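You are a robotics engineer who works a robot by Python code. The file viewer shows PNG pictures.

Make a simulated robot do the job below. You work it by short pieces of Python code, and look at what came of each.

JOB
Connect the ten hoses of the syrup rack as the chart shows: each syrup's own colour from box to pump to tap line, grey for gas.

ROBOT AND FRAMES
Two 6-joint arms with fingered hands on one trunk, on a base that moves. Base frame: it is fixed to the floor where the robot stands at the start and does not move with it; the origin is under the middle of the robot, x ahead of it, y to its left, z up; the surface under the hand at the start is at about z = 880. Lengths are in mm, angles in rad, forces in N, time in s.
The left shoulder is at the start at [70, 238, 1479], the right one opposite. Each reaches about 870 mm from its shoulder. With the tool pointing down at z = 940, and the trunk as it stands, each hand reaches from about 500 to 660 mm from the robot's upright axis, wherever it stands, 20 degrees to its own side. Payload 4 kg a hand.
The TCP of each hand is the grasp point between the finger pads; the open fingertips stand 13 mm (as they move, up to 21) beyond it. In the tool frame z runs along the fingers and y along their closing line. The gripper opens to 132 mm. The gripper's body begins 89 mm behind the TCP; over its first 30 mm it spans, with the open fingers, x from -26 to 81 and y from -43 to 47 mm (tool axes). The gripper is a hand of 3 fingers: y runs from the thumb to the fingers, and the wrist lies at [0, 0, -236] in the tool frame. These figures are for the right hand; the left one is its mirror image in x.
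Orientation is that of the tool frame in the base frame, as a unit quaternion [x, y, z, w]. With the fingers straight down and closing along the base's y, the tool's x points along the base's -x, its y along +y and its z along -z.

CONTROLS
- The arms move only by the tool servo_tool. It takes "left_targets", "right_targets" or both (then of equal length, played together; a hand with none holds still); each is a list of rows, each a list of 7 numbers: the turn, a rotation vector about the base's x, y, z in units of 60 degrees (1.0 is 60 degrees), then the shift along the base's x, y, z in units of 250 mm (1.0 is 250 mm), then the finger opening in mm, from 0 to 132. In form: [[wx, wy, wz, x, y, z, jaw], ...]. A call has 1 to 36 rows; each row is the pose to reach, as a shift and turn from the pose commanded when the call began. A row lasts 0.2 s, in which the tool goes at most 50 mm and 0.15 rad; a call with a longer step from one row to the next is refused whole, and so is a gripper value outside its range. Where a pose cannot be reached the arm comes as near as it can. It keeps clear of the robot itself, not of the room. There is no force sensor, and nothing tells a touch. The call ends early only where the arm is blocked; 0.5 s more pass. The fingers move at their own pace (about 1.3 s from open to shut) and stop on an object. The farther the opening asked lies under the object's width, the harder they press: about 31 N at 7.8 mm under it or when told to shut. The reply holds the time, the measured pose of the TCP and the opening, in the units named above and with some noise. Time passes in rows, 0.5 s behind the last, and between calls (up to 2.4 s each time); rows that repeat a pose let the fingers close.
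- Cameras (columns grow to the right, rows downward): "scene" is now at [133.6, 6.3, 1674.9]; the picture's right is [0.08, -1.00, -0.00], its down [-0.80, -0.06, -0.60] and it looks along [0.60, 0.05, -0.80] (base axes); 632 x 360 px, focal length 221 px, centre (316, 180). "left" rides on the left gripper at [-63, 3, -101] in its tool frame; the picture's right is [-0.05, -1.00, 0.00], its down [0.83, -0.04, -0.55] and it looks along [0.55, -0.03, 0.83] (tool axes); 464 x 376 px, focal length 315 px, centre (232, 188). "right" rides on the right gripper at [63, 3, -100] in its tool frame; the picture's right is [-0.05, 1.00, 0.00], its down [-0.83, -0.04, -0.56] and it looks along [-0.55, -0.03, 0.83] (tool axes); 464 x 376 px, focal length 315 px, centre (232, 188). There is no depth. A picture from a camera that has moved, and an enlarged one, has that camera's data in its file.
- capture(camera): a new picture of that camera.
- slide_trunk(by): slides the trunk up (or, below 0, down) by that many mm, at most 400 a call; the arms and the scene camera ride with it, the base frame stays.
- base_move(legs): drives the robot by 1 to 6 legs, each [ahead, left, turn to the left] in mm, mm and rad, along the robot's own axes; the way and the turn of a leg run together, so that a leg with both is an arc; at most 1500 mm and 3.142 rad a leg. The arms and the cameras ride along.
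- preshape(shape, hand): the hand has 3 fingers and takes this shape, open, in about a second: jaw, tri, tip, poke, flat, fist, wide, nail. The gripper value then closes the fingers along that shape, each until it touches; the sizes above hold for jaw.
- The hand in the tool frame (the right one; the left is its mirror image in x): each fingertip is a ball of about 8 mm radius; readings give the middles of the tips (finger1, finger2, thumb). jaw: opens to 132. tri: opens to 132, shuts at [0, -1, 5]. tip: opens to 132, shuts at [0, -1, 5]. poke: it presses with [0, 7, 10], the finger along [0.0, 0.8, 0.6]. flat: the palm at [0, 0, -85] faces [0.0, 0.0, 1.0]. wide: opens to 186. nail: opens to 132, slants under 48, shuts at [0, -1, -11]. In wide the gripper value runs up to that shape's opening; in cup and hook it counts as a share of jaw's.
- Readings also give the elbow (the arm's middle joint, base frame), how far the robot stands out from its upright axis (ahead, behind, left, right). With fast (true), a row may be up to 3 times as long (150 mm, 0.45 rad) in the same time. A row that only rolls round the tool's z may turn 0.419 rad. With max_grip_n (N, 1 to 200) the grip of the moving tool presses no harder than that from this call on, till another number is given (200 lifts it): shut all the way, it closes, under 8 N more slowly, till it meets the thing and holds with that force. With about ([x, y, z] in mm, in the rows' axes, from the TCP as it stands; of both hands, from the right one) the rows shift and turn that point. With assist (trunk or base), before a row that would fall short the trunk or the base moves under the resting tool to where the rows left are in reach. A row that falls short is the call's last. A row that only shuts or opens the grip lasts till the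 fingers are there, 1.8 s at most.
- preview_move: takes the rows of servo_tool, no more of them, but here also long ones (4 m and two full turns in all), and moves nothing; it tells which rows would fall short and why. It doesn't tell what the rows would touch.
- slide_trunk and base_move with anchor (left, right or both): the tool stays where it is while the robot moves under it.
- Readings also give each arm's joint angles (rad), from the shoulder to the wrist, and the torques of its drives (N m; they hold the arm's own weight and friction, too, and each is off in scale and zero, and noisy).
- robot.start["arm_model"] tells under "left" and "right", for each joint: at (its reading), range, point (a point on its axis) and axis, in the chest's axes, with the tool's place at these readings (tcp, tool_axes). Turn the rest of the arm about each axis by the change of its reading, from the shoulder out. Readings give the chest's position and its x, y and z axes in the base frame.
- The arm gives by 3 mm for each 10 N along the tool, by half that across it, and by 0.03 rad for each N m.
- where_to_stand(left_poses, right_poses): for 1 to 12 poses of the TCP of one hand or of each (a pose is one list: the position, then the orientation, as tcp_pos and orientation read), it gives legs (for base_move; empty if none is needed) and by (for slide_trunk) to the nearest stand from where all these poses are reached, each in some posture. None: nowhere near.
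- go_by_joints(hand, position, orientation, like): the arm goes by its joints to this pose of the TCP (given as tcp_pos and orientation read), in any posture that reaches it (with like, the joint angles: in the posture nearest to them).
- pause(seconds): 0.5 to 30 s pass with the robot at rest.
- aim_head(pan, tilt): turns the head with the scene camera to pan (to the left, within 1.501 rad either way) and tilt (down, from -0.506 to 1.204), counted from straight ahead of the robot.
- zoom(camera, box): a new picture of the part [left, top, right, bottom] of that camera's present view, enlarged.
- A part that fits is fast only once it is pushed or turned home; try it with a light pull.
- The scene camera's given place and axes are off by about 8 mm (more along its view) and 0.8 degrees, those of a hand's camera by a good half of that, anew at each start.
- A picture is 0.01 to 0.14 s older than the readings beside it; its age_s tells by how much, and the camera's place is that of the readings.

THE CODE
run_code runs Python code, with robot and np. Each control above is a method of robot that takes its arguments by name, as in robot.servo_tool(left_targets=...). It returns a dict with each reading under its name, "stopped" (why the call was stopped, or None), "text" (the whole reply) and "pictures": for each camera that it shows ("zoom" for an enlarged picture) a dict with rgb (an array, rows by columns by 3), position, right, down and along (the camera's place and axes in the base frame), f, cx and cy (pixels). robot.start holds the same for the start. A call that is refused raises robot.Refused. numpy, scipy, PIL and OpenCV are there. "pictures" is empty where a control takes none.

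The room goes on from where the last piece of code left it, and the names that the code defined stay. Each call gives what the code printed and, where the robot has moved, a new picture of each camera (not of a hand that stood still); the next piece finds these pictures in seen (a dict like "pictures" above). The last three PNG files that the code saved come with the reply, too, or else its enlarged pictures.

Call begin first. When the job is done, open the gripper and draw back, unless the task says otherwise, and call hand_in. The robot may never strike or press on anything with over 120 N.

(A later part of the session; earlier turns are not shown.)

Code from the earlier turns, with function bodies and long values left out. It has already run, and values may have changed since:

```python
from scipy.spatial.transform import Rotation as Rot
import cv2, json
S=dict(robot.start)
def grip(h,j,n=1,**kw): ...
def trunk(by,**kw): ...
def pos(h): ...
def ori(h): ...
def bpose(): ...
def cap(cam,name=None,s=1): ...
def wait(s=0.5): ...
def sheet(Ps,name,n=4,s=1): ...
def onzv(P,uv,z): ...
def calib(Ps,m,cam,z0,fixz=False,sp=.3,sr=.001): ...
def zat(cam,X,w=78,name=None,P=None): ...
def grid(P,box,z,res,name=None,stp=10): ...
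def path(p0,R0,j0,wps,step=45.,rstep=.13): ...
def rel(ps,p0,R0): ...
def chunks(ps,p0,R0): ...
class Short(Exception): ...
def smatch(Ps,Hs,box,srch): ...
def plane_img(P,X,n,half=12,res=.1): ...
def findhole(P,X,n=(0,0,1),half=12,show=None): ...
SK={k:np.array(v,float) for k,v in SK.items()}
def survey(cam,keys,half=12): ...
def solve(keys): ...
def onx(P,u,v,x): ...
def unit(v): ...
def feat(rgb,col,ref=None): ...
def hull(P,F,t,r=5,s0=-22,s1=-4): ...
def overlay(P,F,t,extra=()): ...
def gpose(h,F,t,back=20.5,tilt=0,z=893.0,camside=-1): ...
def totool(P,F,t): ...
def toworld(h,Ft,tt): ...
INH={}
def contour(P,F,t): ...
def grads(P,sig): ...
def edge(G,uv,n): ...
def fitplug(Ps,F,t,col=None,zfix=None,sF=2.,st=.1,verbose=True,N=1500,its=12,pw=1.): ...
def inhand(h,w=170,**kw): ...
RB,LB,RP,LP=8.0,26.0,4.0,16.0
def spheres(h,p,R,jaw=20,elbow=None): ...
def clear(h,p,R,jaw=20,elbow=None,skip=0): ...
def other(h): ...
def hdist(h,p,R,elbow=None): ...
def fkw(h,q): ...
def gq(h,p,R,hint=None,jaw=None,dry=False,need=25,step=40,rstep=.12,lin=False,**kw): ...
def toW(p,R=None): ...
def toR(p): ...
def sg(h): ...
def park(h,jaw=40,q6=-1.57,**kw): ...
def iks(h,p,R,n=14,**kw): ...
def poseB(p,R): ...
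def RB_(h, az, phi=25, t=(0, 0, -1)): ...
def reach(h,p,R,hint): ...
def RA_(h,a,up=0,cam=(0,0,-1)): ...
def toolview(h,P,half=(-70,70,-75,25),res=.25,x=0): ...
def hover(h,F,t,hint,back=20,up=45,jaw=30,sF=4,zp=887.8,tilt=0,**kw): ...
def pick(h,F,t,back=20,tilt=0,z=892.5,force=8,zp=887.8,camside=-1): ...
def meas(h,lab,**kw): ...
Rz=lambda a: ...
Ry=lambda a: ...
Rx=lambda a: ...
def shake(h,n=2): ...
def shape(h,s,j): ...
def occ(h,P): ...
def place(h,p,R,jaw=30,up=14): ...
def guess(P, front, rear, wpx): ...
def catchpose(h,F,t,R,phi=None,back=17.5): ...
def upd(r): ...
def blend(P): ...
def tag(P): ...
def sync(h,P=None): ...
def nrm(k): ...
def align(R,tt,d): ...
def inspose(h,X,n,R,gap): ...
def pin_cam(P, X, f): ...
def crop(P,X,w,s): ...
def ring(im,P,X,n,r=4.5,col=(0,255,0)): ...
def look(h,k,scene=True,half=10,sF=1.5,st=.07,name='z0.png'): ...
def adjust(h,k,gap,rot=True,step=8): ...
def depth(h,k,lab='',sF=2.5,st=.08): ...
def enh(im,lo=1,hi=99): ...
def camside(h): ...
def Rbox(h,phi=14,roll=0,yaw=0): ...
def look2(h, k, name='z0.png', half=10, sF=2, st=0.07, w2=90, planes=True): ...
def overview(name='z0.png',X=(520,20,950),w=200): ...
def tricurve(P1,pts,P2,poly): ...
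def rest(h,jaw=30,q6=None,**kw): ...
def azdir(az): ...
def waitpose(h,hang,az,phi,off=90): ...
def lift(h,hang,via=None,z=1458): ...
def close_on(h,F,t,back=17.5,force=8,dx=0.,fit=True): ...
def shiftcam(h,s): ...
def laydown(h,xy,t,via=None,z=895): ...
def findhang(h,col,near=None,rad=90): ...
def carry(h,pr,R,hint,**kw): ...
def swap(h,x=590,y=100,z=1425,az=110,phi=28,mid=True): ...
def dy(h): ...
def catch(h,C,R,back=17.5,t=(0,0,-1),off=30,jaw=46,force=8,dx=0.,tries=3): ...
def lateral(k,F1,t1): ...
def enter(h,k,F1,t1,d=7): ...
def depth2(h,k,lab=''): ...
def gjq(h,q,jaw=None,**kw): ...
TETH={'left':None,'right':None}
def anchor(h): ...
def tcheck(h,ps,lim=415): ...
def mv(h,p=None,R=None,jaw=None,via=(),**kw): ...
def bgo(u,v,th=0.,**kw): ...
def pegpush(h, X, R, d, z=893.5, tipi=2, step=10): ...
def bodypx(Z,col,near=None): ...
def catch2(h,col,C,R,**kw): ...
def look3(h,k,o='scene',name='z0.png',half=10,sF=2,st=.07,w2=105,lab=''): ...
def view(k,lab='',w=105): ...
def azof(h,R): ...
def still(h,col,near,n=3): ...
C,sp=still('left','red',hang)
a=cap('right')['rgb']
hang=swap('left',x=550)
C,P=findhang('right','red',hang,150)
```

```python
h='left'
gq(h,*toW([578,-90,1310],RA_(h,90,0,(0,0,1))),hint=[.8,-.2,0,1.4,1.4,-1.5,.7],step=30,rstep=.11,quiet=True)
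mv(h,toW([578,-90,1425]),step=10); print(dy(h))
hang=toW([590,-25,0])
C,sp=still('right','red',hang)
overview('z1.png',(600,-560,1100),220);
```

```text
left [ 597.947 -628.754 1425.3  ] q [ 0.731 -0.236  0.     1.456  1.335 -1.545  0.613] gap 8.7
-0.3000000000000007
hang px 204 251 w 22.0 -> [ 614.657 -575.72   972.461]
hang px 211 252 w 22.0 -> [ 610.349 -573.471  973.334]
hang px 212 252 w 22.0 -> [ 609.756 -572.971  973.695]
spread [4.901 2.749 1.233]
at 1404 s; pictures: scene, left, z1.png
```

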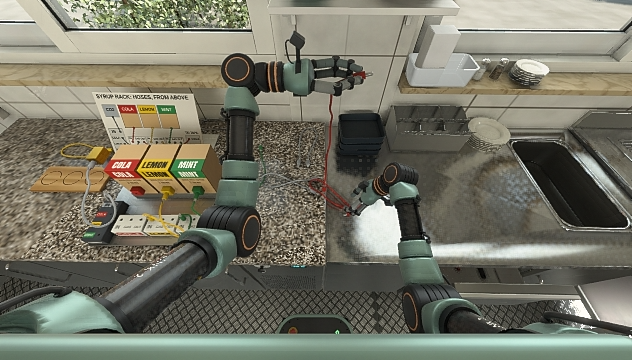

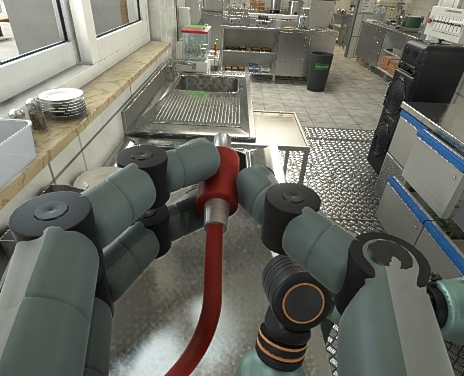

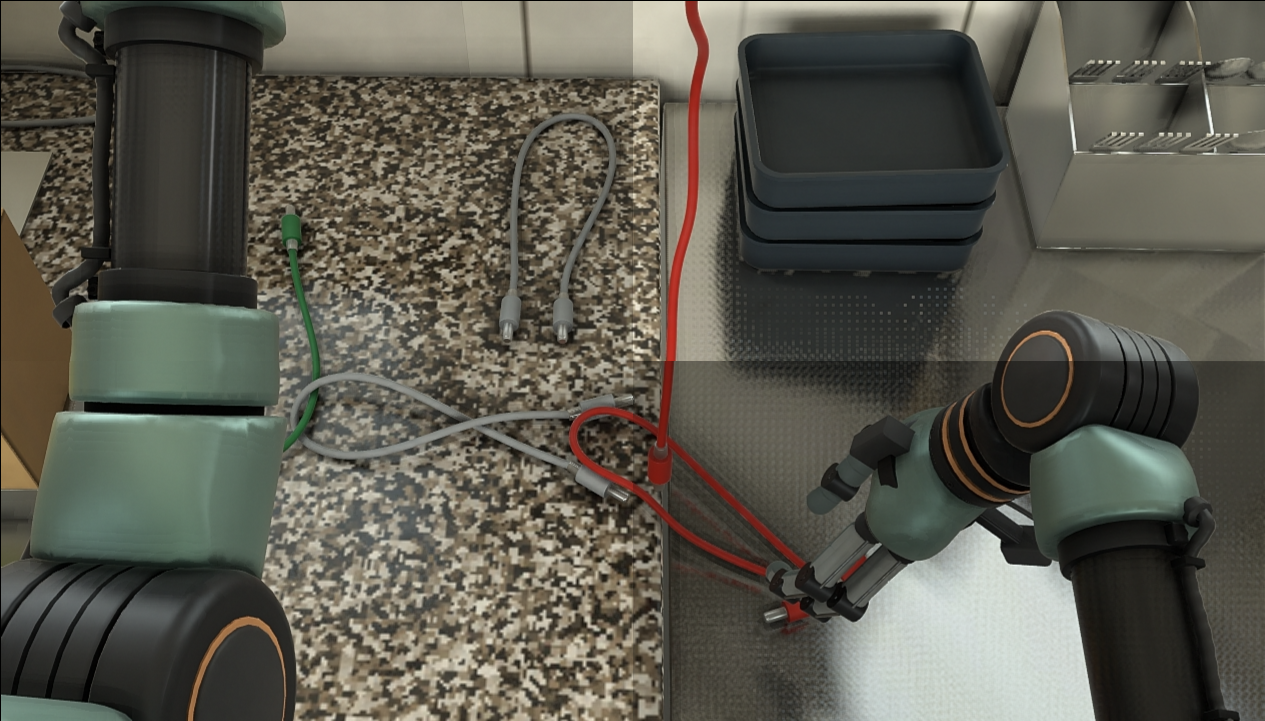

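```python
catch2('right','red',C,RB_('right',-106,31))
print(dy('right'),dy('left'),S['clock'])
```

```text
hang px 251 209 w 30.4 -> [ 611.347 -573.071  974.338]
hang px 246 174 w 34.4 -> [ 613.751 -565.274  970.993]
plug F [ 608.433 -568.706  964.576] t [-0.138 -0.014 -0.99 ] score 34.0
 move [ 2.538 12.88   0.404] t in tool [0.555 0.129 0.822]
plug F [ 607.266 -568.741  963.722] t [-0.143 -0.023 -0.989] score 37.9
 move [-1.044  0.412  0.694] t in tool [0.562 0.131 0.816]
 try 0 dx 0.0 dy 4.4 7.8 [[11.9, 13.8, 6.1], [-12.3, 9.4, 5.3], [0.1, -12.2, 4.0]]
plug F [ 612.014 -569.387  963.88 ] t [-0.129  0.001 -0.992] score 44.8
 move [ 4.156 -0.657 -0.527] t in tool [0.54  0.124 0.832]
plug F [ 611.115 -569.912  964.96 ] t [-0.125 -0.006 -0.992] score 40.9
 move [-1.873 -1.218  0.733] t in tool [0.545 0.118 0.83 ]
plug F [ 609.44  -570.837  965.564] t [-0.139  0.007 -0.99 ] score 42.5
 move [-0.826 -1.704  0.784] t in tool [0.537 0.135 0.833]
 try 1 dx -1.1 dy -1.2 7.6 [[11.5, 11.0, 5.2], [-11.5, 12.2, 4.5], [0.5, -11.5, 3.7]]
right in hand [ 5.009  3.078 21.94 ] [ 0.374 -0.005  0.927] world [ 612.643 -566.254  964.829] [ 0.049  0.151 -0.987] score 25.8
-1.1999999999999993 -1.0999999999999996 1436.2
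at 1438 s; pictures: scene, right, left, z0.png
```

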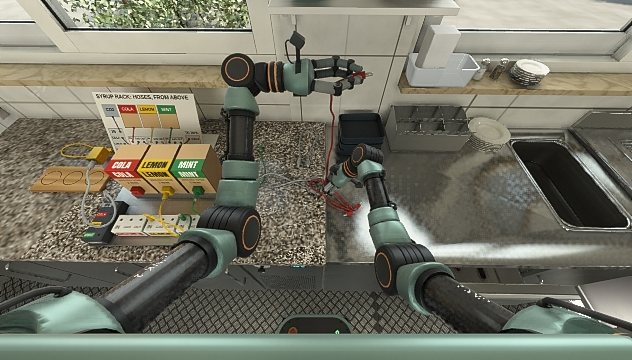

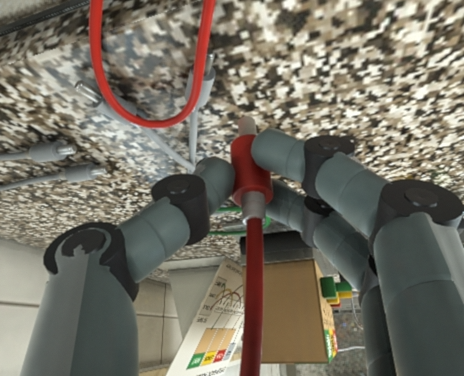

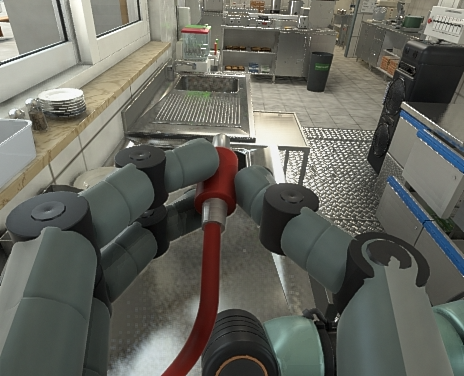

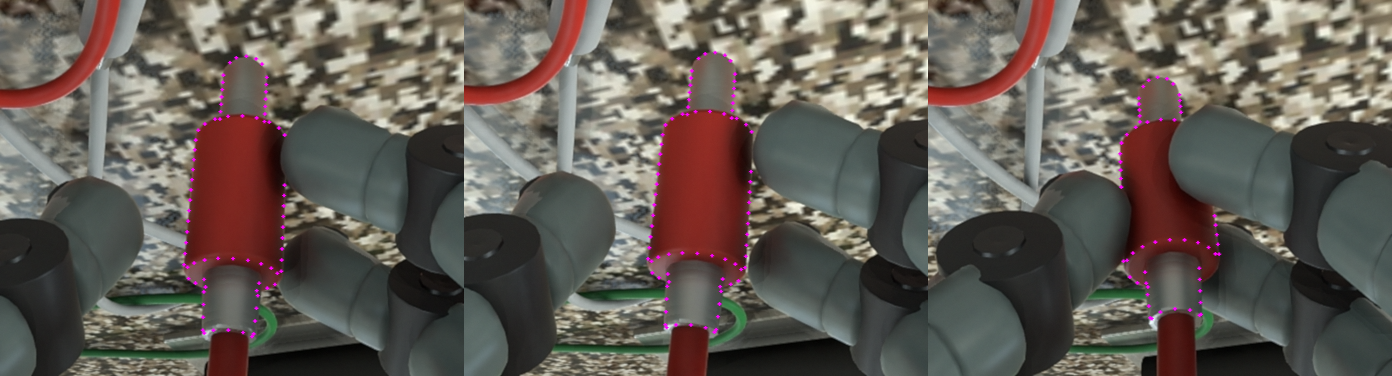

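```python
p,R=toW([540,-100,1140],RB_('right',-112,40)); mv('right',p,R,via=[(pos('right')+[-10,-50,40],None,None)],step=30,quiet=True)
carry('left',[560,200,1190],Rbox('left',18,yaw=-15),[-.2,.1,0,2.1,.4,-.7,1.3])
TETH['right']='left';TETH['left']='right'
bgo(-85,-110,0)
print(pos('right'),pos('left'),dy('right'),dy('left'),S['clock'])
sheet([meas('right','r'),meas('left','l')],'z1.png',2)
overview('z0.png',(480,-20,1050),260);
```

```text
base [ -81.821 -116.341    0.002] 
[ 456.354 -213.355 1140.8  ] [ 477.056   89.964 1191.4  ] -0.5 -0.29999999999999893 1452.0
r 1452.0 7.7 [[11.3, 11.1, 4.8], [-12.3, 11.6, 4.1], [0.5, -11.5, 3.7]]
right in hand [ 5.076  1.9   22.125] [ 0.349 -0.075  0.934] world [ 459.179 -203.75  1120.208] [ 0.192  0.274 -0.942] score 27.8
l 1452.0 7.6 [[-12.0, 11.3, 4.0], [11.7, 11.6, 3.9], [0.0, -10.3, 4.0]]
left in hand [-8.241  6.676 21.043] [-0.489  0.13   0.863] world [ 499.694   90.414 1190.812] [ 0.974 -0.116  0.195] score 21.3
at 1459 s; pictures: scene, right, left, z1.png, z0.png
```

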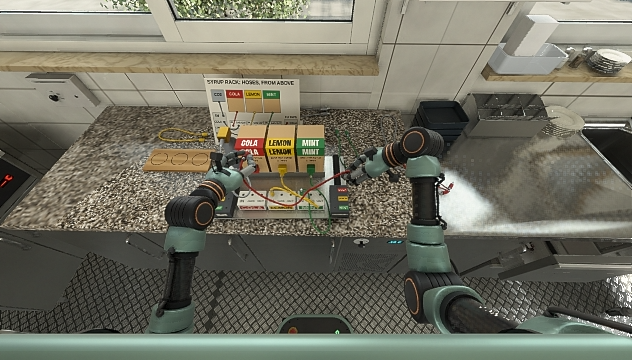

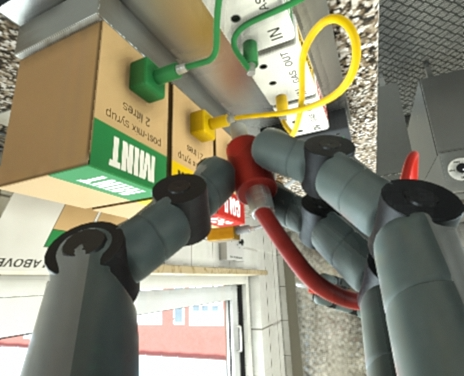

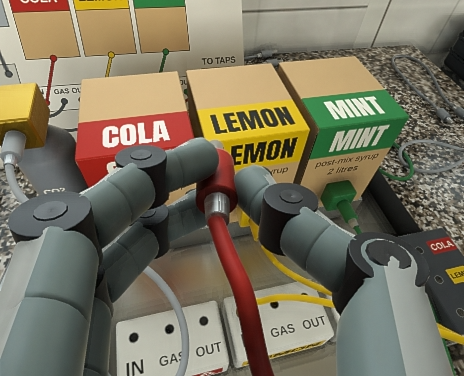

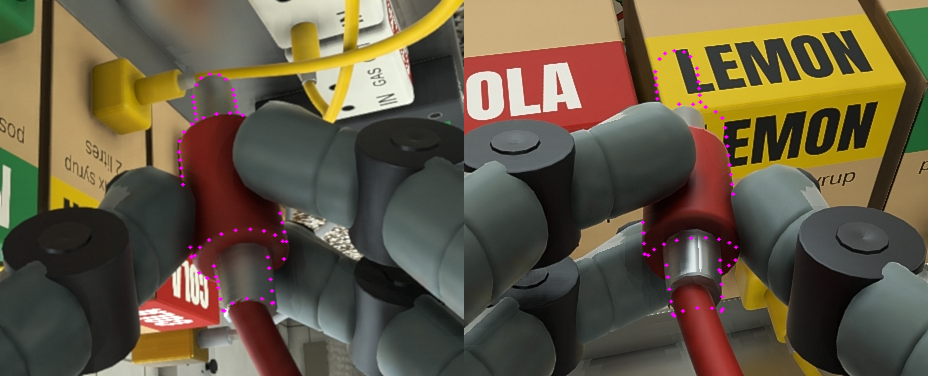

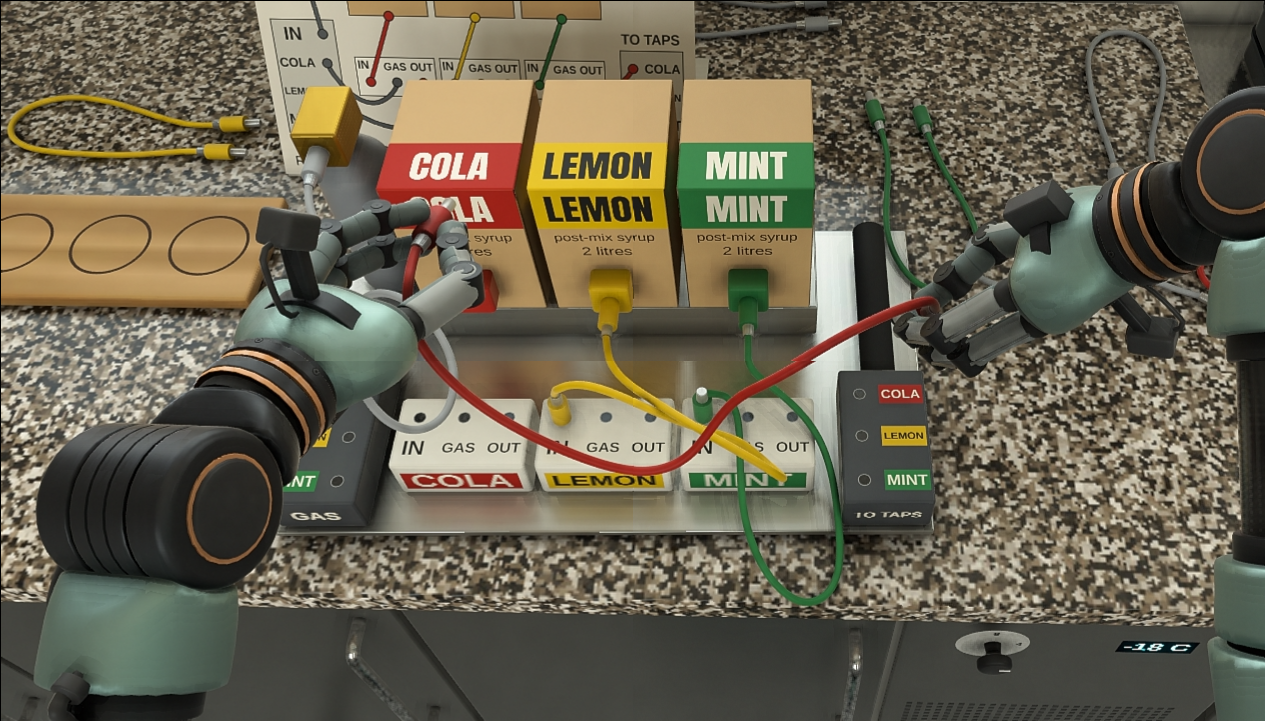

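```python
h='left';k='bC'
INH[h]=(np.array([-3.,2.,22.5]),unit([-.25,0,.97]))
P=sync(h); F,t=toworld(h,*INH[h]); Z=occ(h,zat(h,F-10*t,200,P=P)); a,b=fitplug([Z],F,t,sF=2.,st=.12,N=2500); INH[h]=totool(P,a,b); print(INH[h])
sheet([overlay(Z,a,b)],'z0.png',1)
p,R=inspose(h,SK[k],nrm(k),Rbox(h,12,roll=20),22); print(p,R.apply([0,0,1]),R.apply([-1,0,0]),clear(h,p,R,6),clear(h,p+[38,0,0],R,6))
q0=np.array([365,112,1000.])
print(robot.preview_move(left_targets=rel([(q0+[20,0,120],R,0),(q0,R,0),(q0+[115,3,-15],R,0),(p,R,0),(p+[38,0,0],R,0)],pos(h),ori(h)))['text'].split('\n')[0])
```

```text
plug F [ 498.331   89.761 1183.552] t [ 0.961 -0.175 -0.212] score 25.3
(array([-0.922,  5.724, 22.226]), array([-0.103,  0.07 ,  0.992]))
[532.491 127.391 968.45 ] [ 0.992 -0.021 -0.121] [ 0.106 -0.35   0.931] (9.6, 'pumps', 10) (6.6, 'spouts', 0)
left hand would fall short: row 2, 3, 4, 5 (row 2: the arm can't take that pose from this posture; short by 98.0 mm and 0.0 rad; another posture of the arm reaches the last pose; with assist the robot looks for a place from which the rows are in reach)
at 1465 s; pictures: scene, z0.png
```

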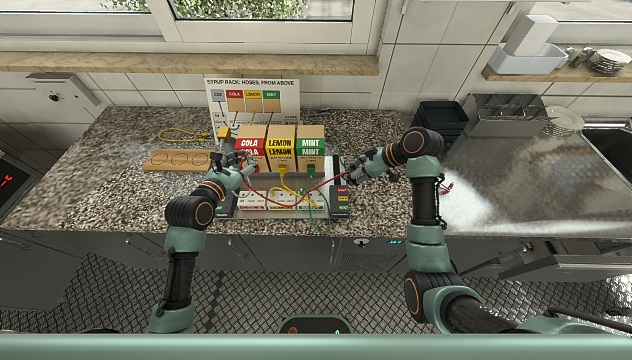

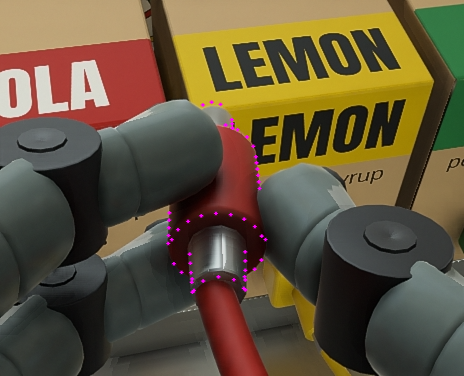

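```python
Rs=Rot.from_rotvec([0,.055,0])*R
bgo(-190,-118,0)
p,R2=toW([550,-70,1110],RB_('right',-112,42)); mv('right',p,R2,step=30,quiet=True)
q0=np.array([385,113,1000.])
mv(h,q0,Rs,via=[(q0+[0,0,110],Rs,None)],step=25)
print(np.linalg.norm(pos('left')-pos('right')),dy('left'),dy('right'))
overview('z0.png',(450,40,1000),200);
```

```text
base [-193.941 -113.892    0.001] 
Traceback (most recent call last):
  File "code186", line 5, in <module>
    mv(h,q0,Rs,via=[(q0+[0,0,110],Rs,None)],step=25)
    ~~^^^^^^^^^^^^^^^^^^^^^^^^^^^^^^^^^^^^^^^^^^^^^^
  File "code125", line 14, in mv
    tcheck(h,[np.array(w[0],float) for w in list(via)+[(p,)] if w[0] is not None]+[pos(h)]); return _mv0(h,p,R,jaw,via=via,**kw)
                                                                                                    ~~~~^^^^^^^^^^^^^^^^^^^^^^^^
  File "code19", line 38, in mv
    if 'every row is in reach' not in t: raise Short(t.split('\n')[0])
                                         ^^^^^^^^^^^^^^^^^^^^^^^^^^^^^
Short: left hand would fall short: row 8, 9 (row 8: the arm can't take that pose from this posture; short by 18.0 mm and 0.0 rad; another posture of the arm reaches the last pose; with assist the robot looks for a place from which the rows are in reach)
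at 1472 s; pictures: scene, right, left
```

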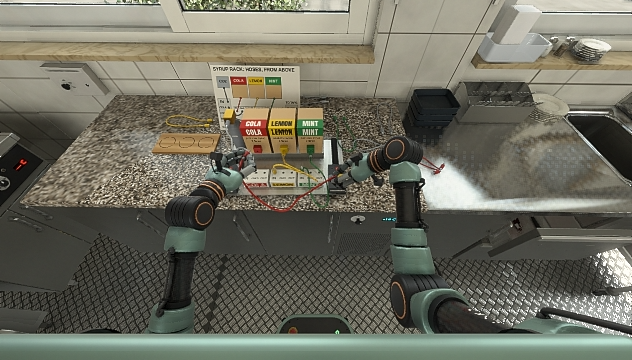

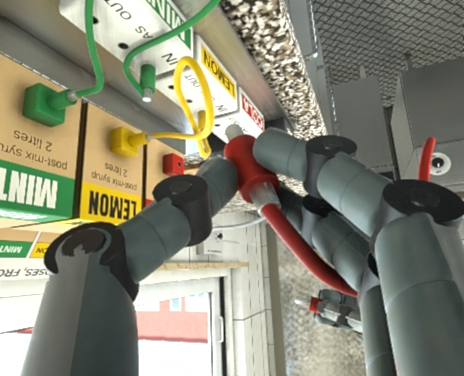

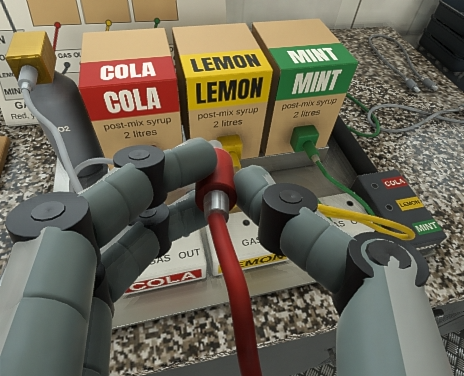

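```python
p,R2=toW([550,-70,1085],RB_('right',-112,48)); mv('right',p,R2,step=30,quiet=True)
trunk(-120,anchor='right'); print(pos('right'),S['right_joint angles'],pos('left'))
mv(h,q0,Rs,step=25)
print(np.linalg.norm(pos('left')-pos('right')),dy('left'),dy('right'),S['chest position'])
overview('z0.png',(450,40,1000),200);
```

```text
chest [-167.7, -144.0, 1360.5] None
[ 356.296 -182.298 1086.4  ] [0.37, -0.023, 0.0, 1.873, 0.754, -1.772, -2.407] [ 367.534   86.101 1069.1  ]
left [ 384.299  113.114 1001.3  ] q [-0.229 -0.021  0.     1.899  0.082 -0.278  1.114] gap 8.3
309.7880081604193 0.09999999999999964 -0.8000000000000007 [-167.6, -143.9, 1360.6]
at 1484 s; pictures: scene, right, left, z0.png
```

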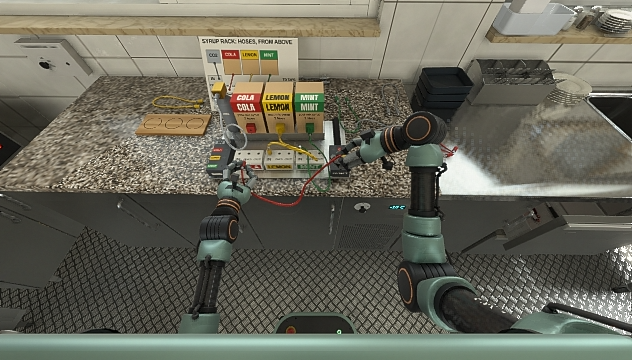

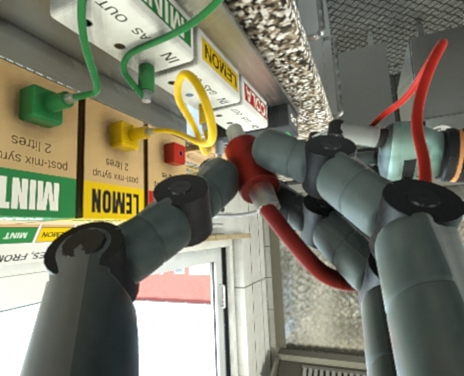

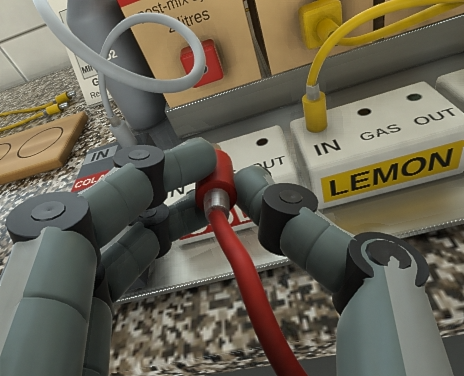

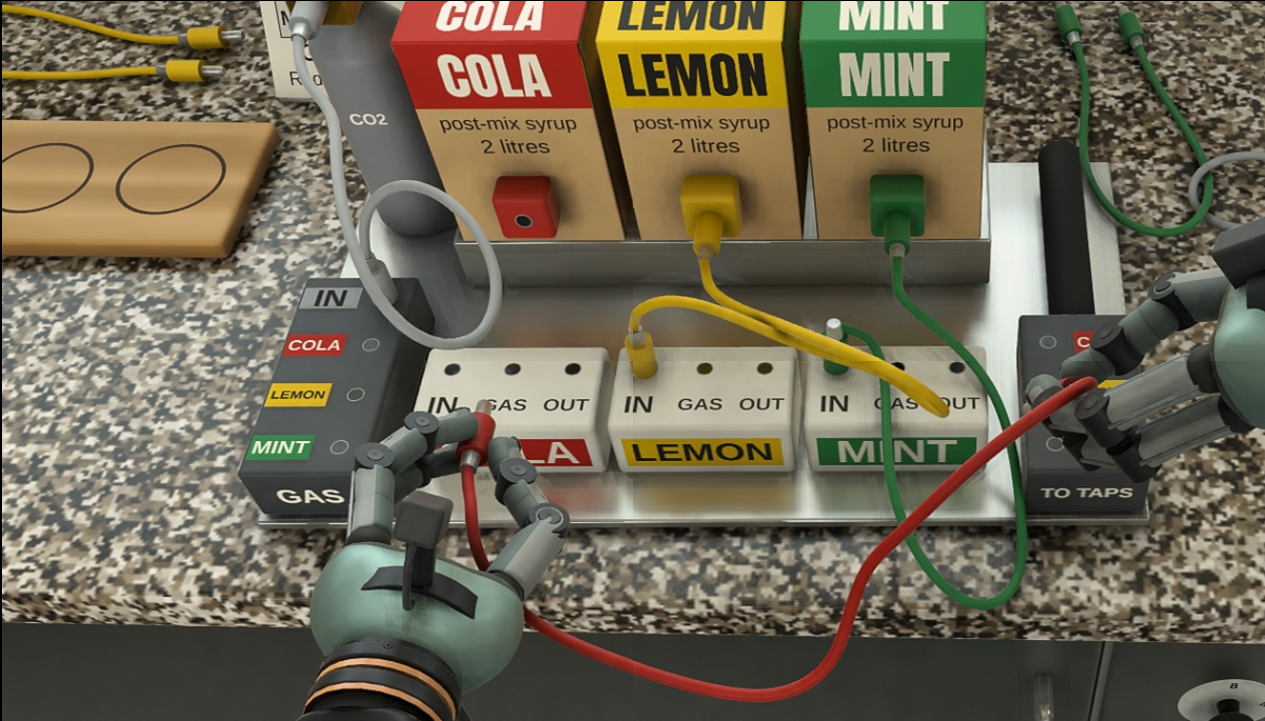

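```python
mv(h,[384,116,978],step=20,quiet=True)
b=bpose(); bgo(b[0]+95,b[1],0); a=overview(None,(480,100,1000),130)
print(pos(h))
p=SK[k]+nrm(k)*20-Rs.apply(INH[h][0]+LP*INH[h][1])
mv(h,p,Rs,via=[([520,117,974],Rs,None)],step=15)
b=overview(None,(480,100,1000),130)
sheet([a,b],'z1.png',2,.55)
F1,t1=look3(h,k); print(dy('left'),dy('right'),S['clock'])
```

```text
base [ -95.088 -113.828   -0.002] 
[479.748 116.482 977.7  ]
left [534.278 127.982 970.3  ] q [-0.059  0.03   0.     1.646  0.127 -0.195  1.119] gap 8.3
 hole (array([-0.016,  1.732,  0.849]), np.float64(4.38), 45) 
 hole (array([ 0.007, -0.813,  1.1  ]), np.float64(3.95), 51) 
 left in hand [-0.585  6.166 20.497] [-0.055  0.08   0.995] score 26.8 | tip-hole [-23.258  -0.482  -1.857] tilt [-0.006  0.028 -0.1  ]
0.09999999999999964 -2.0 1495.0
at 1501 s; pictures: scene, right, left, z1.png, z0.png
```

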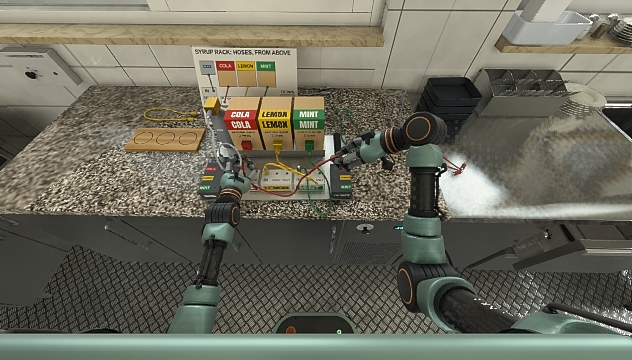

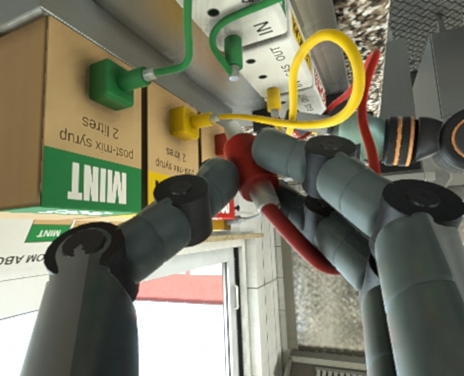

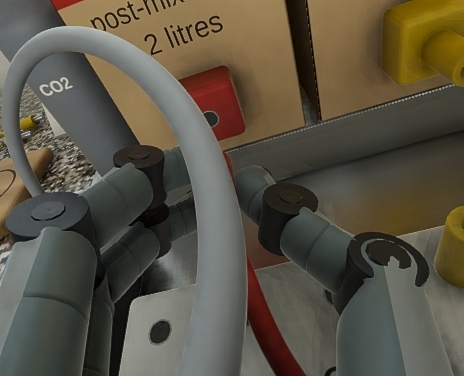

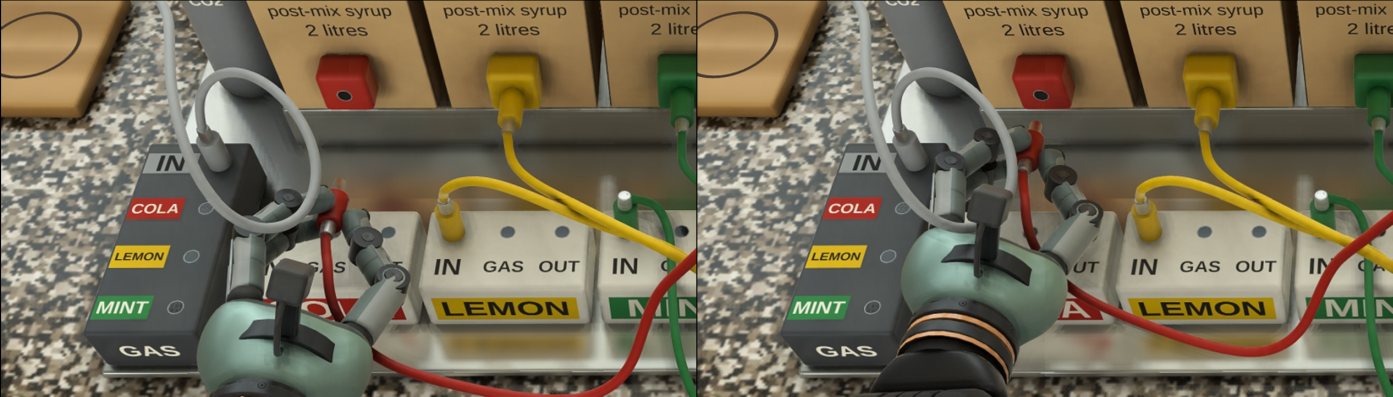

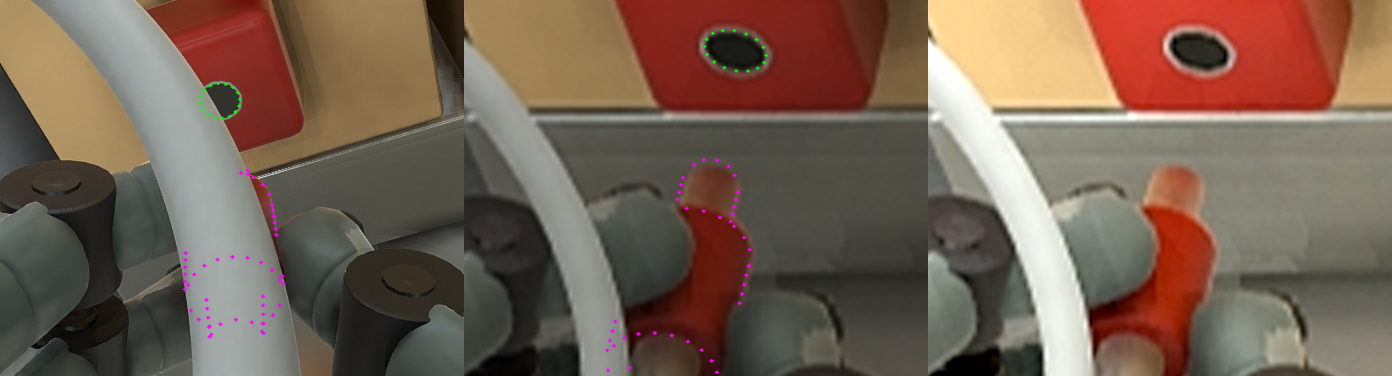

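```python
mv('right',pos('right')+[0,15,25],RB_('right',-98,56),step=20,rstep=.07,quiet=True)
mv(h,pos(h)+[10,0,1],Rot.from_rotvec([0,-.04,0])*ori(h),step=8,quiet=True)
def look4(h,k,cams,half=10,sF=2,st=.07,lab='',w=80):
    # outside cameras only, each pinned to the hole
    X,n=SK[k],nrm(k); P=sync(h); F,t=toworld(h,*INH[h]); Q=[]
    if getattr(look4,'k',None)!=k: look4.es={}; look4.k=k
    for c in cams:
        Z=zat(c,(X+F-10*t)/2,105 if c=='scene' else w); f=findhole(Z,X,n,half); good=f is not None and f['inl']>=25 and abs(f['r']-4.4)<.75 and not lab
        print(' hole',c,None if f is None else (f['X']-X,round(f['r'],2),f['inl']),'' if good else 'NOT USED')
        if good: look4.es[c]=pin_cam(Z,X,f)[1]
        Z=dict(Z); Z['position']=Z['position']+look4.es.get(c,np.zeros(3))
        if c=='scene': Z=crop(Z,(X+F-10*t)/2,94,4)
        Q.append(occ(h,Z))
    F1,t1=fitplug(Q,F+look.eh,t,sF=sF,st=st,verbose=False); INH[h]=totool(P,F1-look.eh,t1)
    print(lab,h,'in hand',INH[h][0],INH[h][1],'score',round(fitplug.score,1),'| tip-hole',F1+LP*t1-X,'tilt',t1+n)
    look.ims=[cv2.resize(i,(464,376)) for i in [ring(overlay(B,F1,t1),B,X,n) for B in Q]+[enh(Q[-1]['rgb'])]]; sheet(look.ims,'z0.png',3); look.Q=Q
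    return F1,t1
F1,t1=look4(h,k,['scene','right']); print(dy('left'),dy('right'))
```

```text
hole scene (array([ 0.008, -0.934,  0.931]), np.float64(4.0), 54) 
 hole right (array([-0.015,  1.617,  0.949]), np.float64(4.06), 56) 
 left in hand [ 0.232  5.593 21.898] [0.041 0.069 0.997] score 47.5 | tip-hole [-12.032  -1.057  -0.662] tilt [-0.012  0.045 -0.147]
0.6999999999999993 -2.0
at 1510 s; pictures: scene, right, left, z0.png
```

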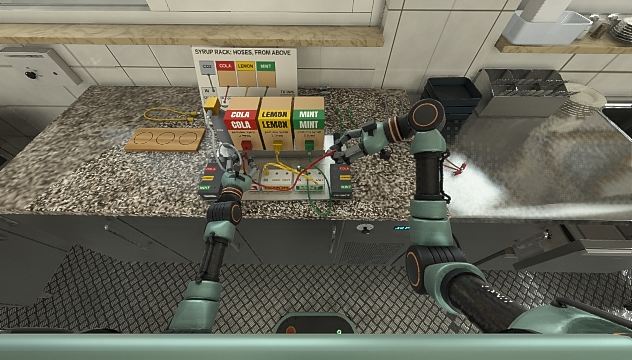

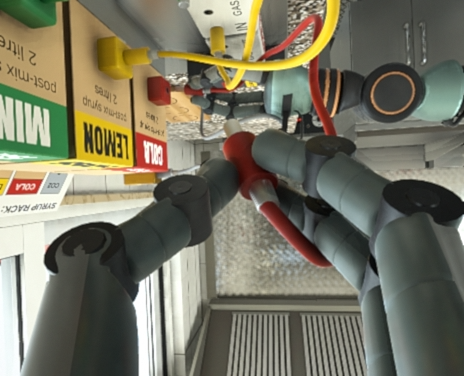

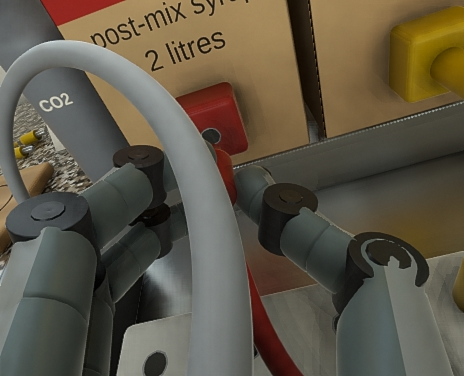

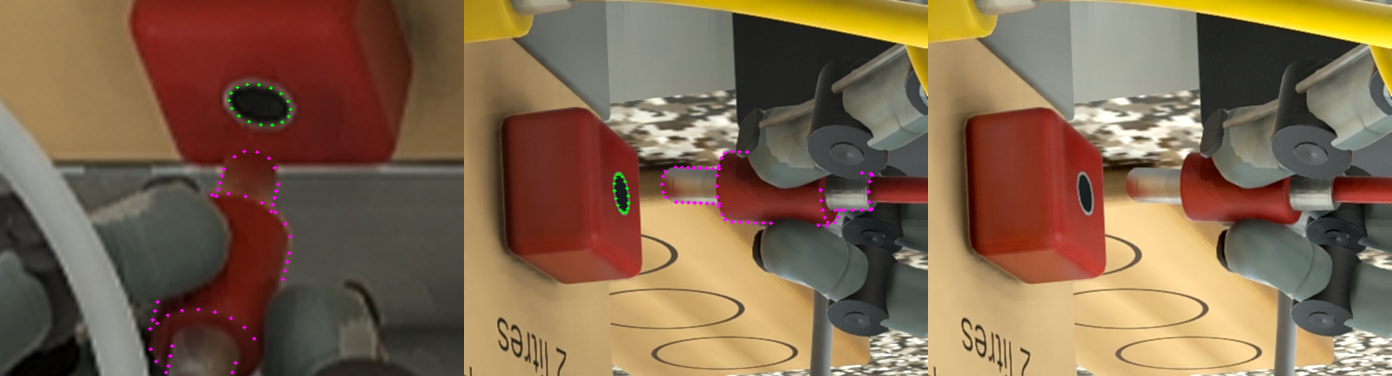

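```python
n=nrm(k)
adjust(h,k,4,rot=False)
F1,t1=look4(h,k,['scene','right']); lat,g=lateral(k,F1,t1); ims=look.ims[:2]
if np.linalg.norm(lat)<1.8:
    enter(h,k,F1,t1,4.5); ims.append(enh(zat('right',SK[k]+15*n,80)['rgb']))
    G=(t1-(t1@n)*n)*30; print(G)
    mv(h,pos(h)+G-n*3,step=2,quiet=True)
    F1,t1=look4(h,k,['scene','right'],lab='in'); ims+=look.ims
sheet(ims,'z0.png',3); print(dy('left'),dy('right'),S['left_joint torques'])
```

```text
hole scene (array([ 0.009, -1.049,  1.027]), np.float64(4.06), 52) 
 hole right (array([-0.013,  1.472,  0.983]), np.float64(4.11), 55) 
 left in hand [ 0.507  4.597 21.563] [0.048 0.074 0.996] score 49.5 | tip-hole [-4.581 -0.454 -1.563] tilt [-0.013  0.052 -0.152]
[-0.014  1.562 -4.563]
 hole scene (array([-0.   ,  0.018,  3.401]), np.float64(4.29), 13) NOT USED
 hole right (array([-0.034,  3.805,  1.048]), np.float64(4.4), 43) NOT USED
in left in hand [-1.179  6.919 19.931] [-0.001  0.103  0.995] score 43.3 | tip-hole [4.618 1.634 0.174] tilt [-0.006  0.062 -0.089]
0.8000000000000007 -2.0 [9.87, 0.93, 0.21, 5.18, -0.06, 0.58, -0.03]
at 1523 s; pictures: scene, left, z0.png
```

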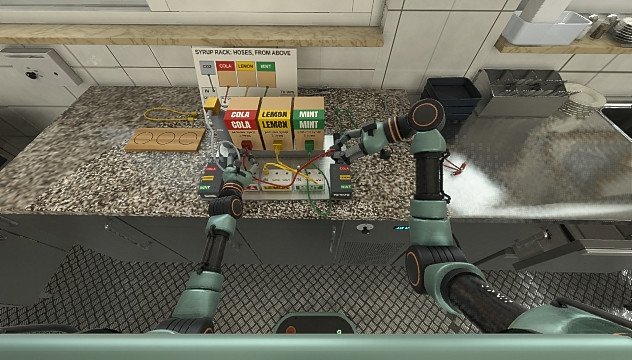

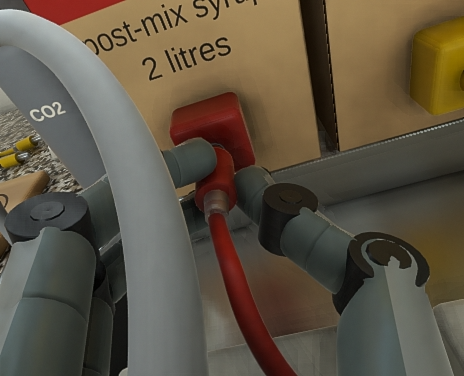

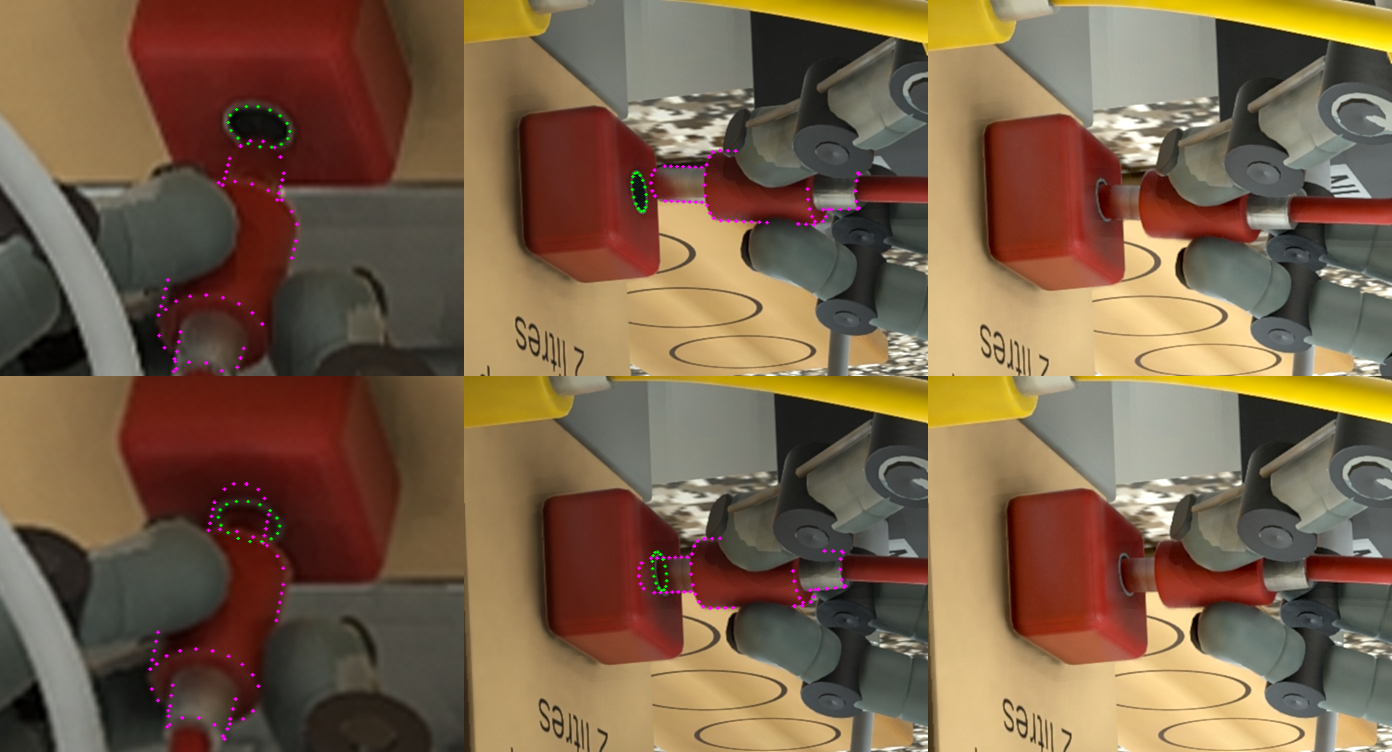

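```python
def side(o,k,w=80): return enh(zat(o,SK[k]+15*nrm(k),w)['rgb'])
ims=[]; p0=pos(h).copy()
mv(h,pos(h)+[4,1,-2.],step=2,quiet=True); ims.append(side('right',k)); print(pos(h)-p0,S['left_joint torques'])
grip(h,0,1,max_grip_n=18)
for d in (6,6,5,4):
    mv(h,pos(h)-n*d,step=3,quiet=True); ims.append(side('right',k)); print(d,pos(h)-p0,round(dy(h),1),S[h+'_finger_gap'],S['left_joint torques'])
sheet(ims,'z0.png',3); print(dy('right'))
```

```text
[ 4.851  1.586 -0.916] [9.87, 0.08, 0.14, 4.79, 0.02, 0.37, -0.05]
6 [7.235 0.682 0.284] 2.7 7.7 [12.96, 0.14, 0.15, 5.89, -0.15, 0.39, 0.0]
6 [11.806  0.124 -0.716] 2.7 8.1 [14.07, 0.27, 0.09, 6.28, -0.15, 0.72, 0.02]
5 [12.562  1.012 -1.616] 3.8 8.5 [17.18, 0.11, 0.11, 5.91, -0.05, 0.84, -0.06]
4 [15.275  0.256 -1.816] 3.8 8.8 [18.43, 0.62, 0.1, 6.94, -0.14, 0.97, 0.01]
-2.0
at 1528 s; pictures: scene, right, left, z0.png
```

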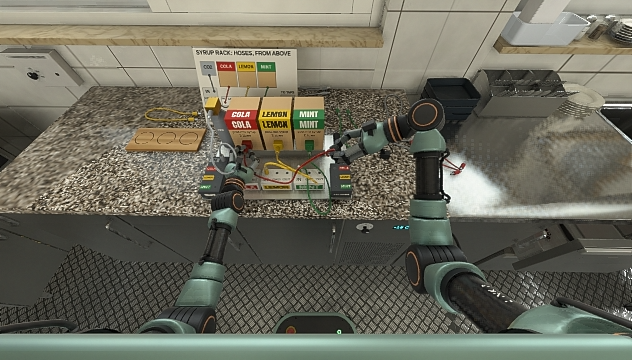

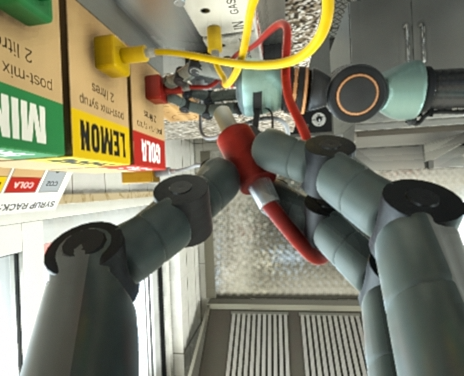

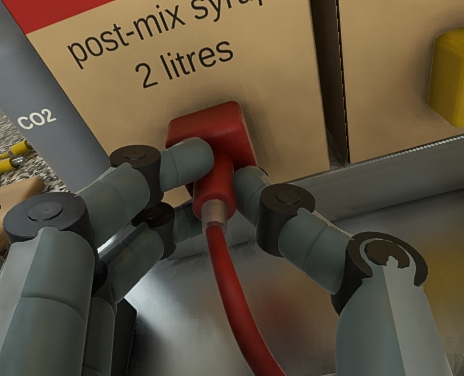

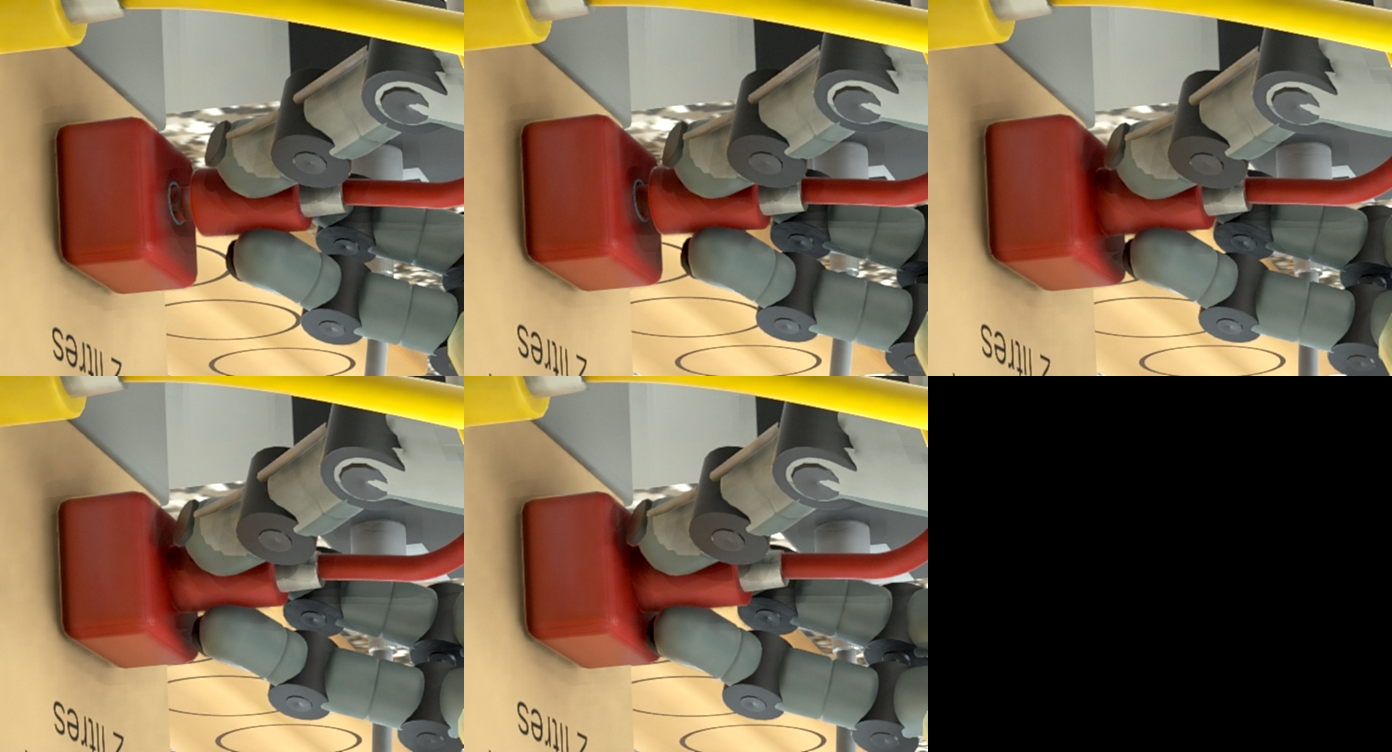

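```python
mv(h,pos(h)+n*13,step=7,quiet=True); a=side('right',k); print(S['left_joint torques'])
grip(h,30,1,max_grip_n=10); TETH['left']=None; TETH['right']=SK['bC']+30*n
mv(h,[440,112,1003],via=[(pos(h)+[-12,0,24],None,None),([500,115,1000],None,None)],step=25)
print(dy('right'),S['clock'])
sheet([a,side('right',k),meas('right','r')],'z1.png',3)
overview('z0.png',(480,60,1000),200);
```

```text
[10.71, 0.86, 0.09, 6.06, 0.03, 0.81, -0.08]
left [ 440.376  110.772 1001.7  ] q [-0.358 -0.026  0.     1.979  0.166 -0.19   1.026] gap 31.5
-2.0 1532.1
r 1532.1 8.6 [[11.7, 11.2, 4.9], [-13.0, 13.2, 5.2], [-0.2, -9.8, 2.9]]
right in hand [ 2.686  2.216 22.607] [ 0.28  -0.067  0.958] world [ 451.559 -151.571 1095.88 ] [ 0.157  0.622 -0.767] score 12.6
at 1532 s; pictures: scene, right, left, z1.png, z0.png
```

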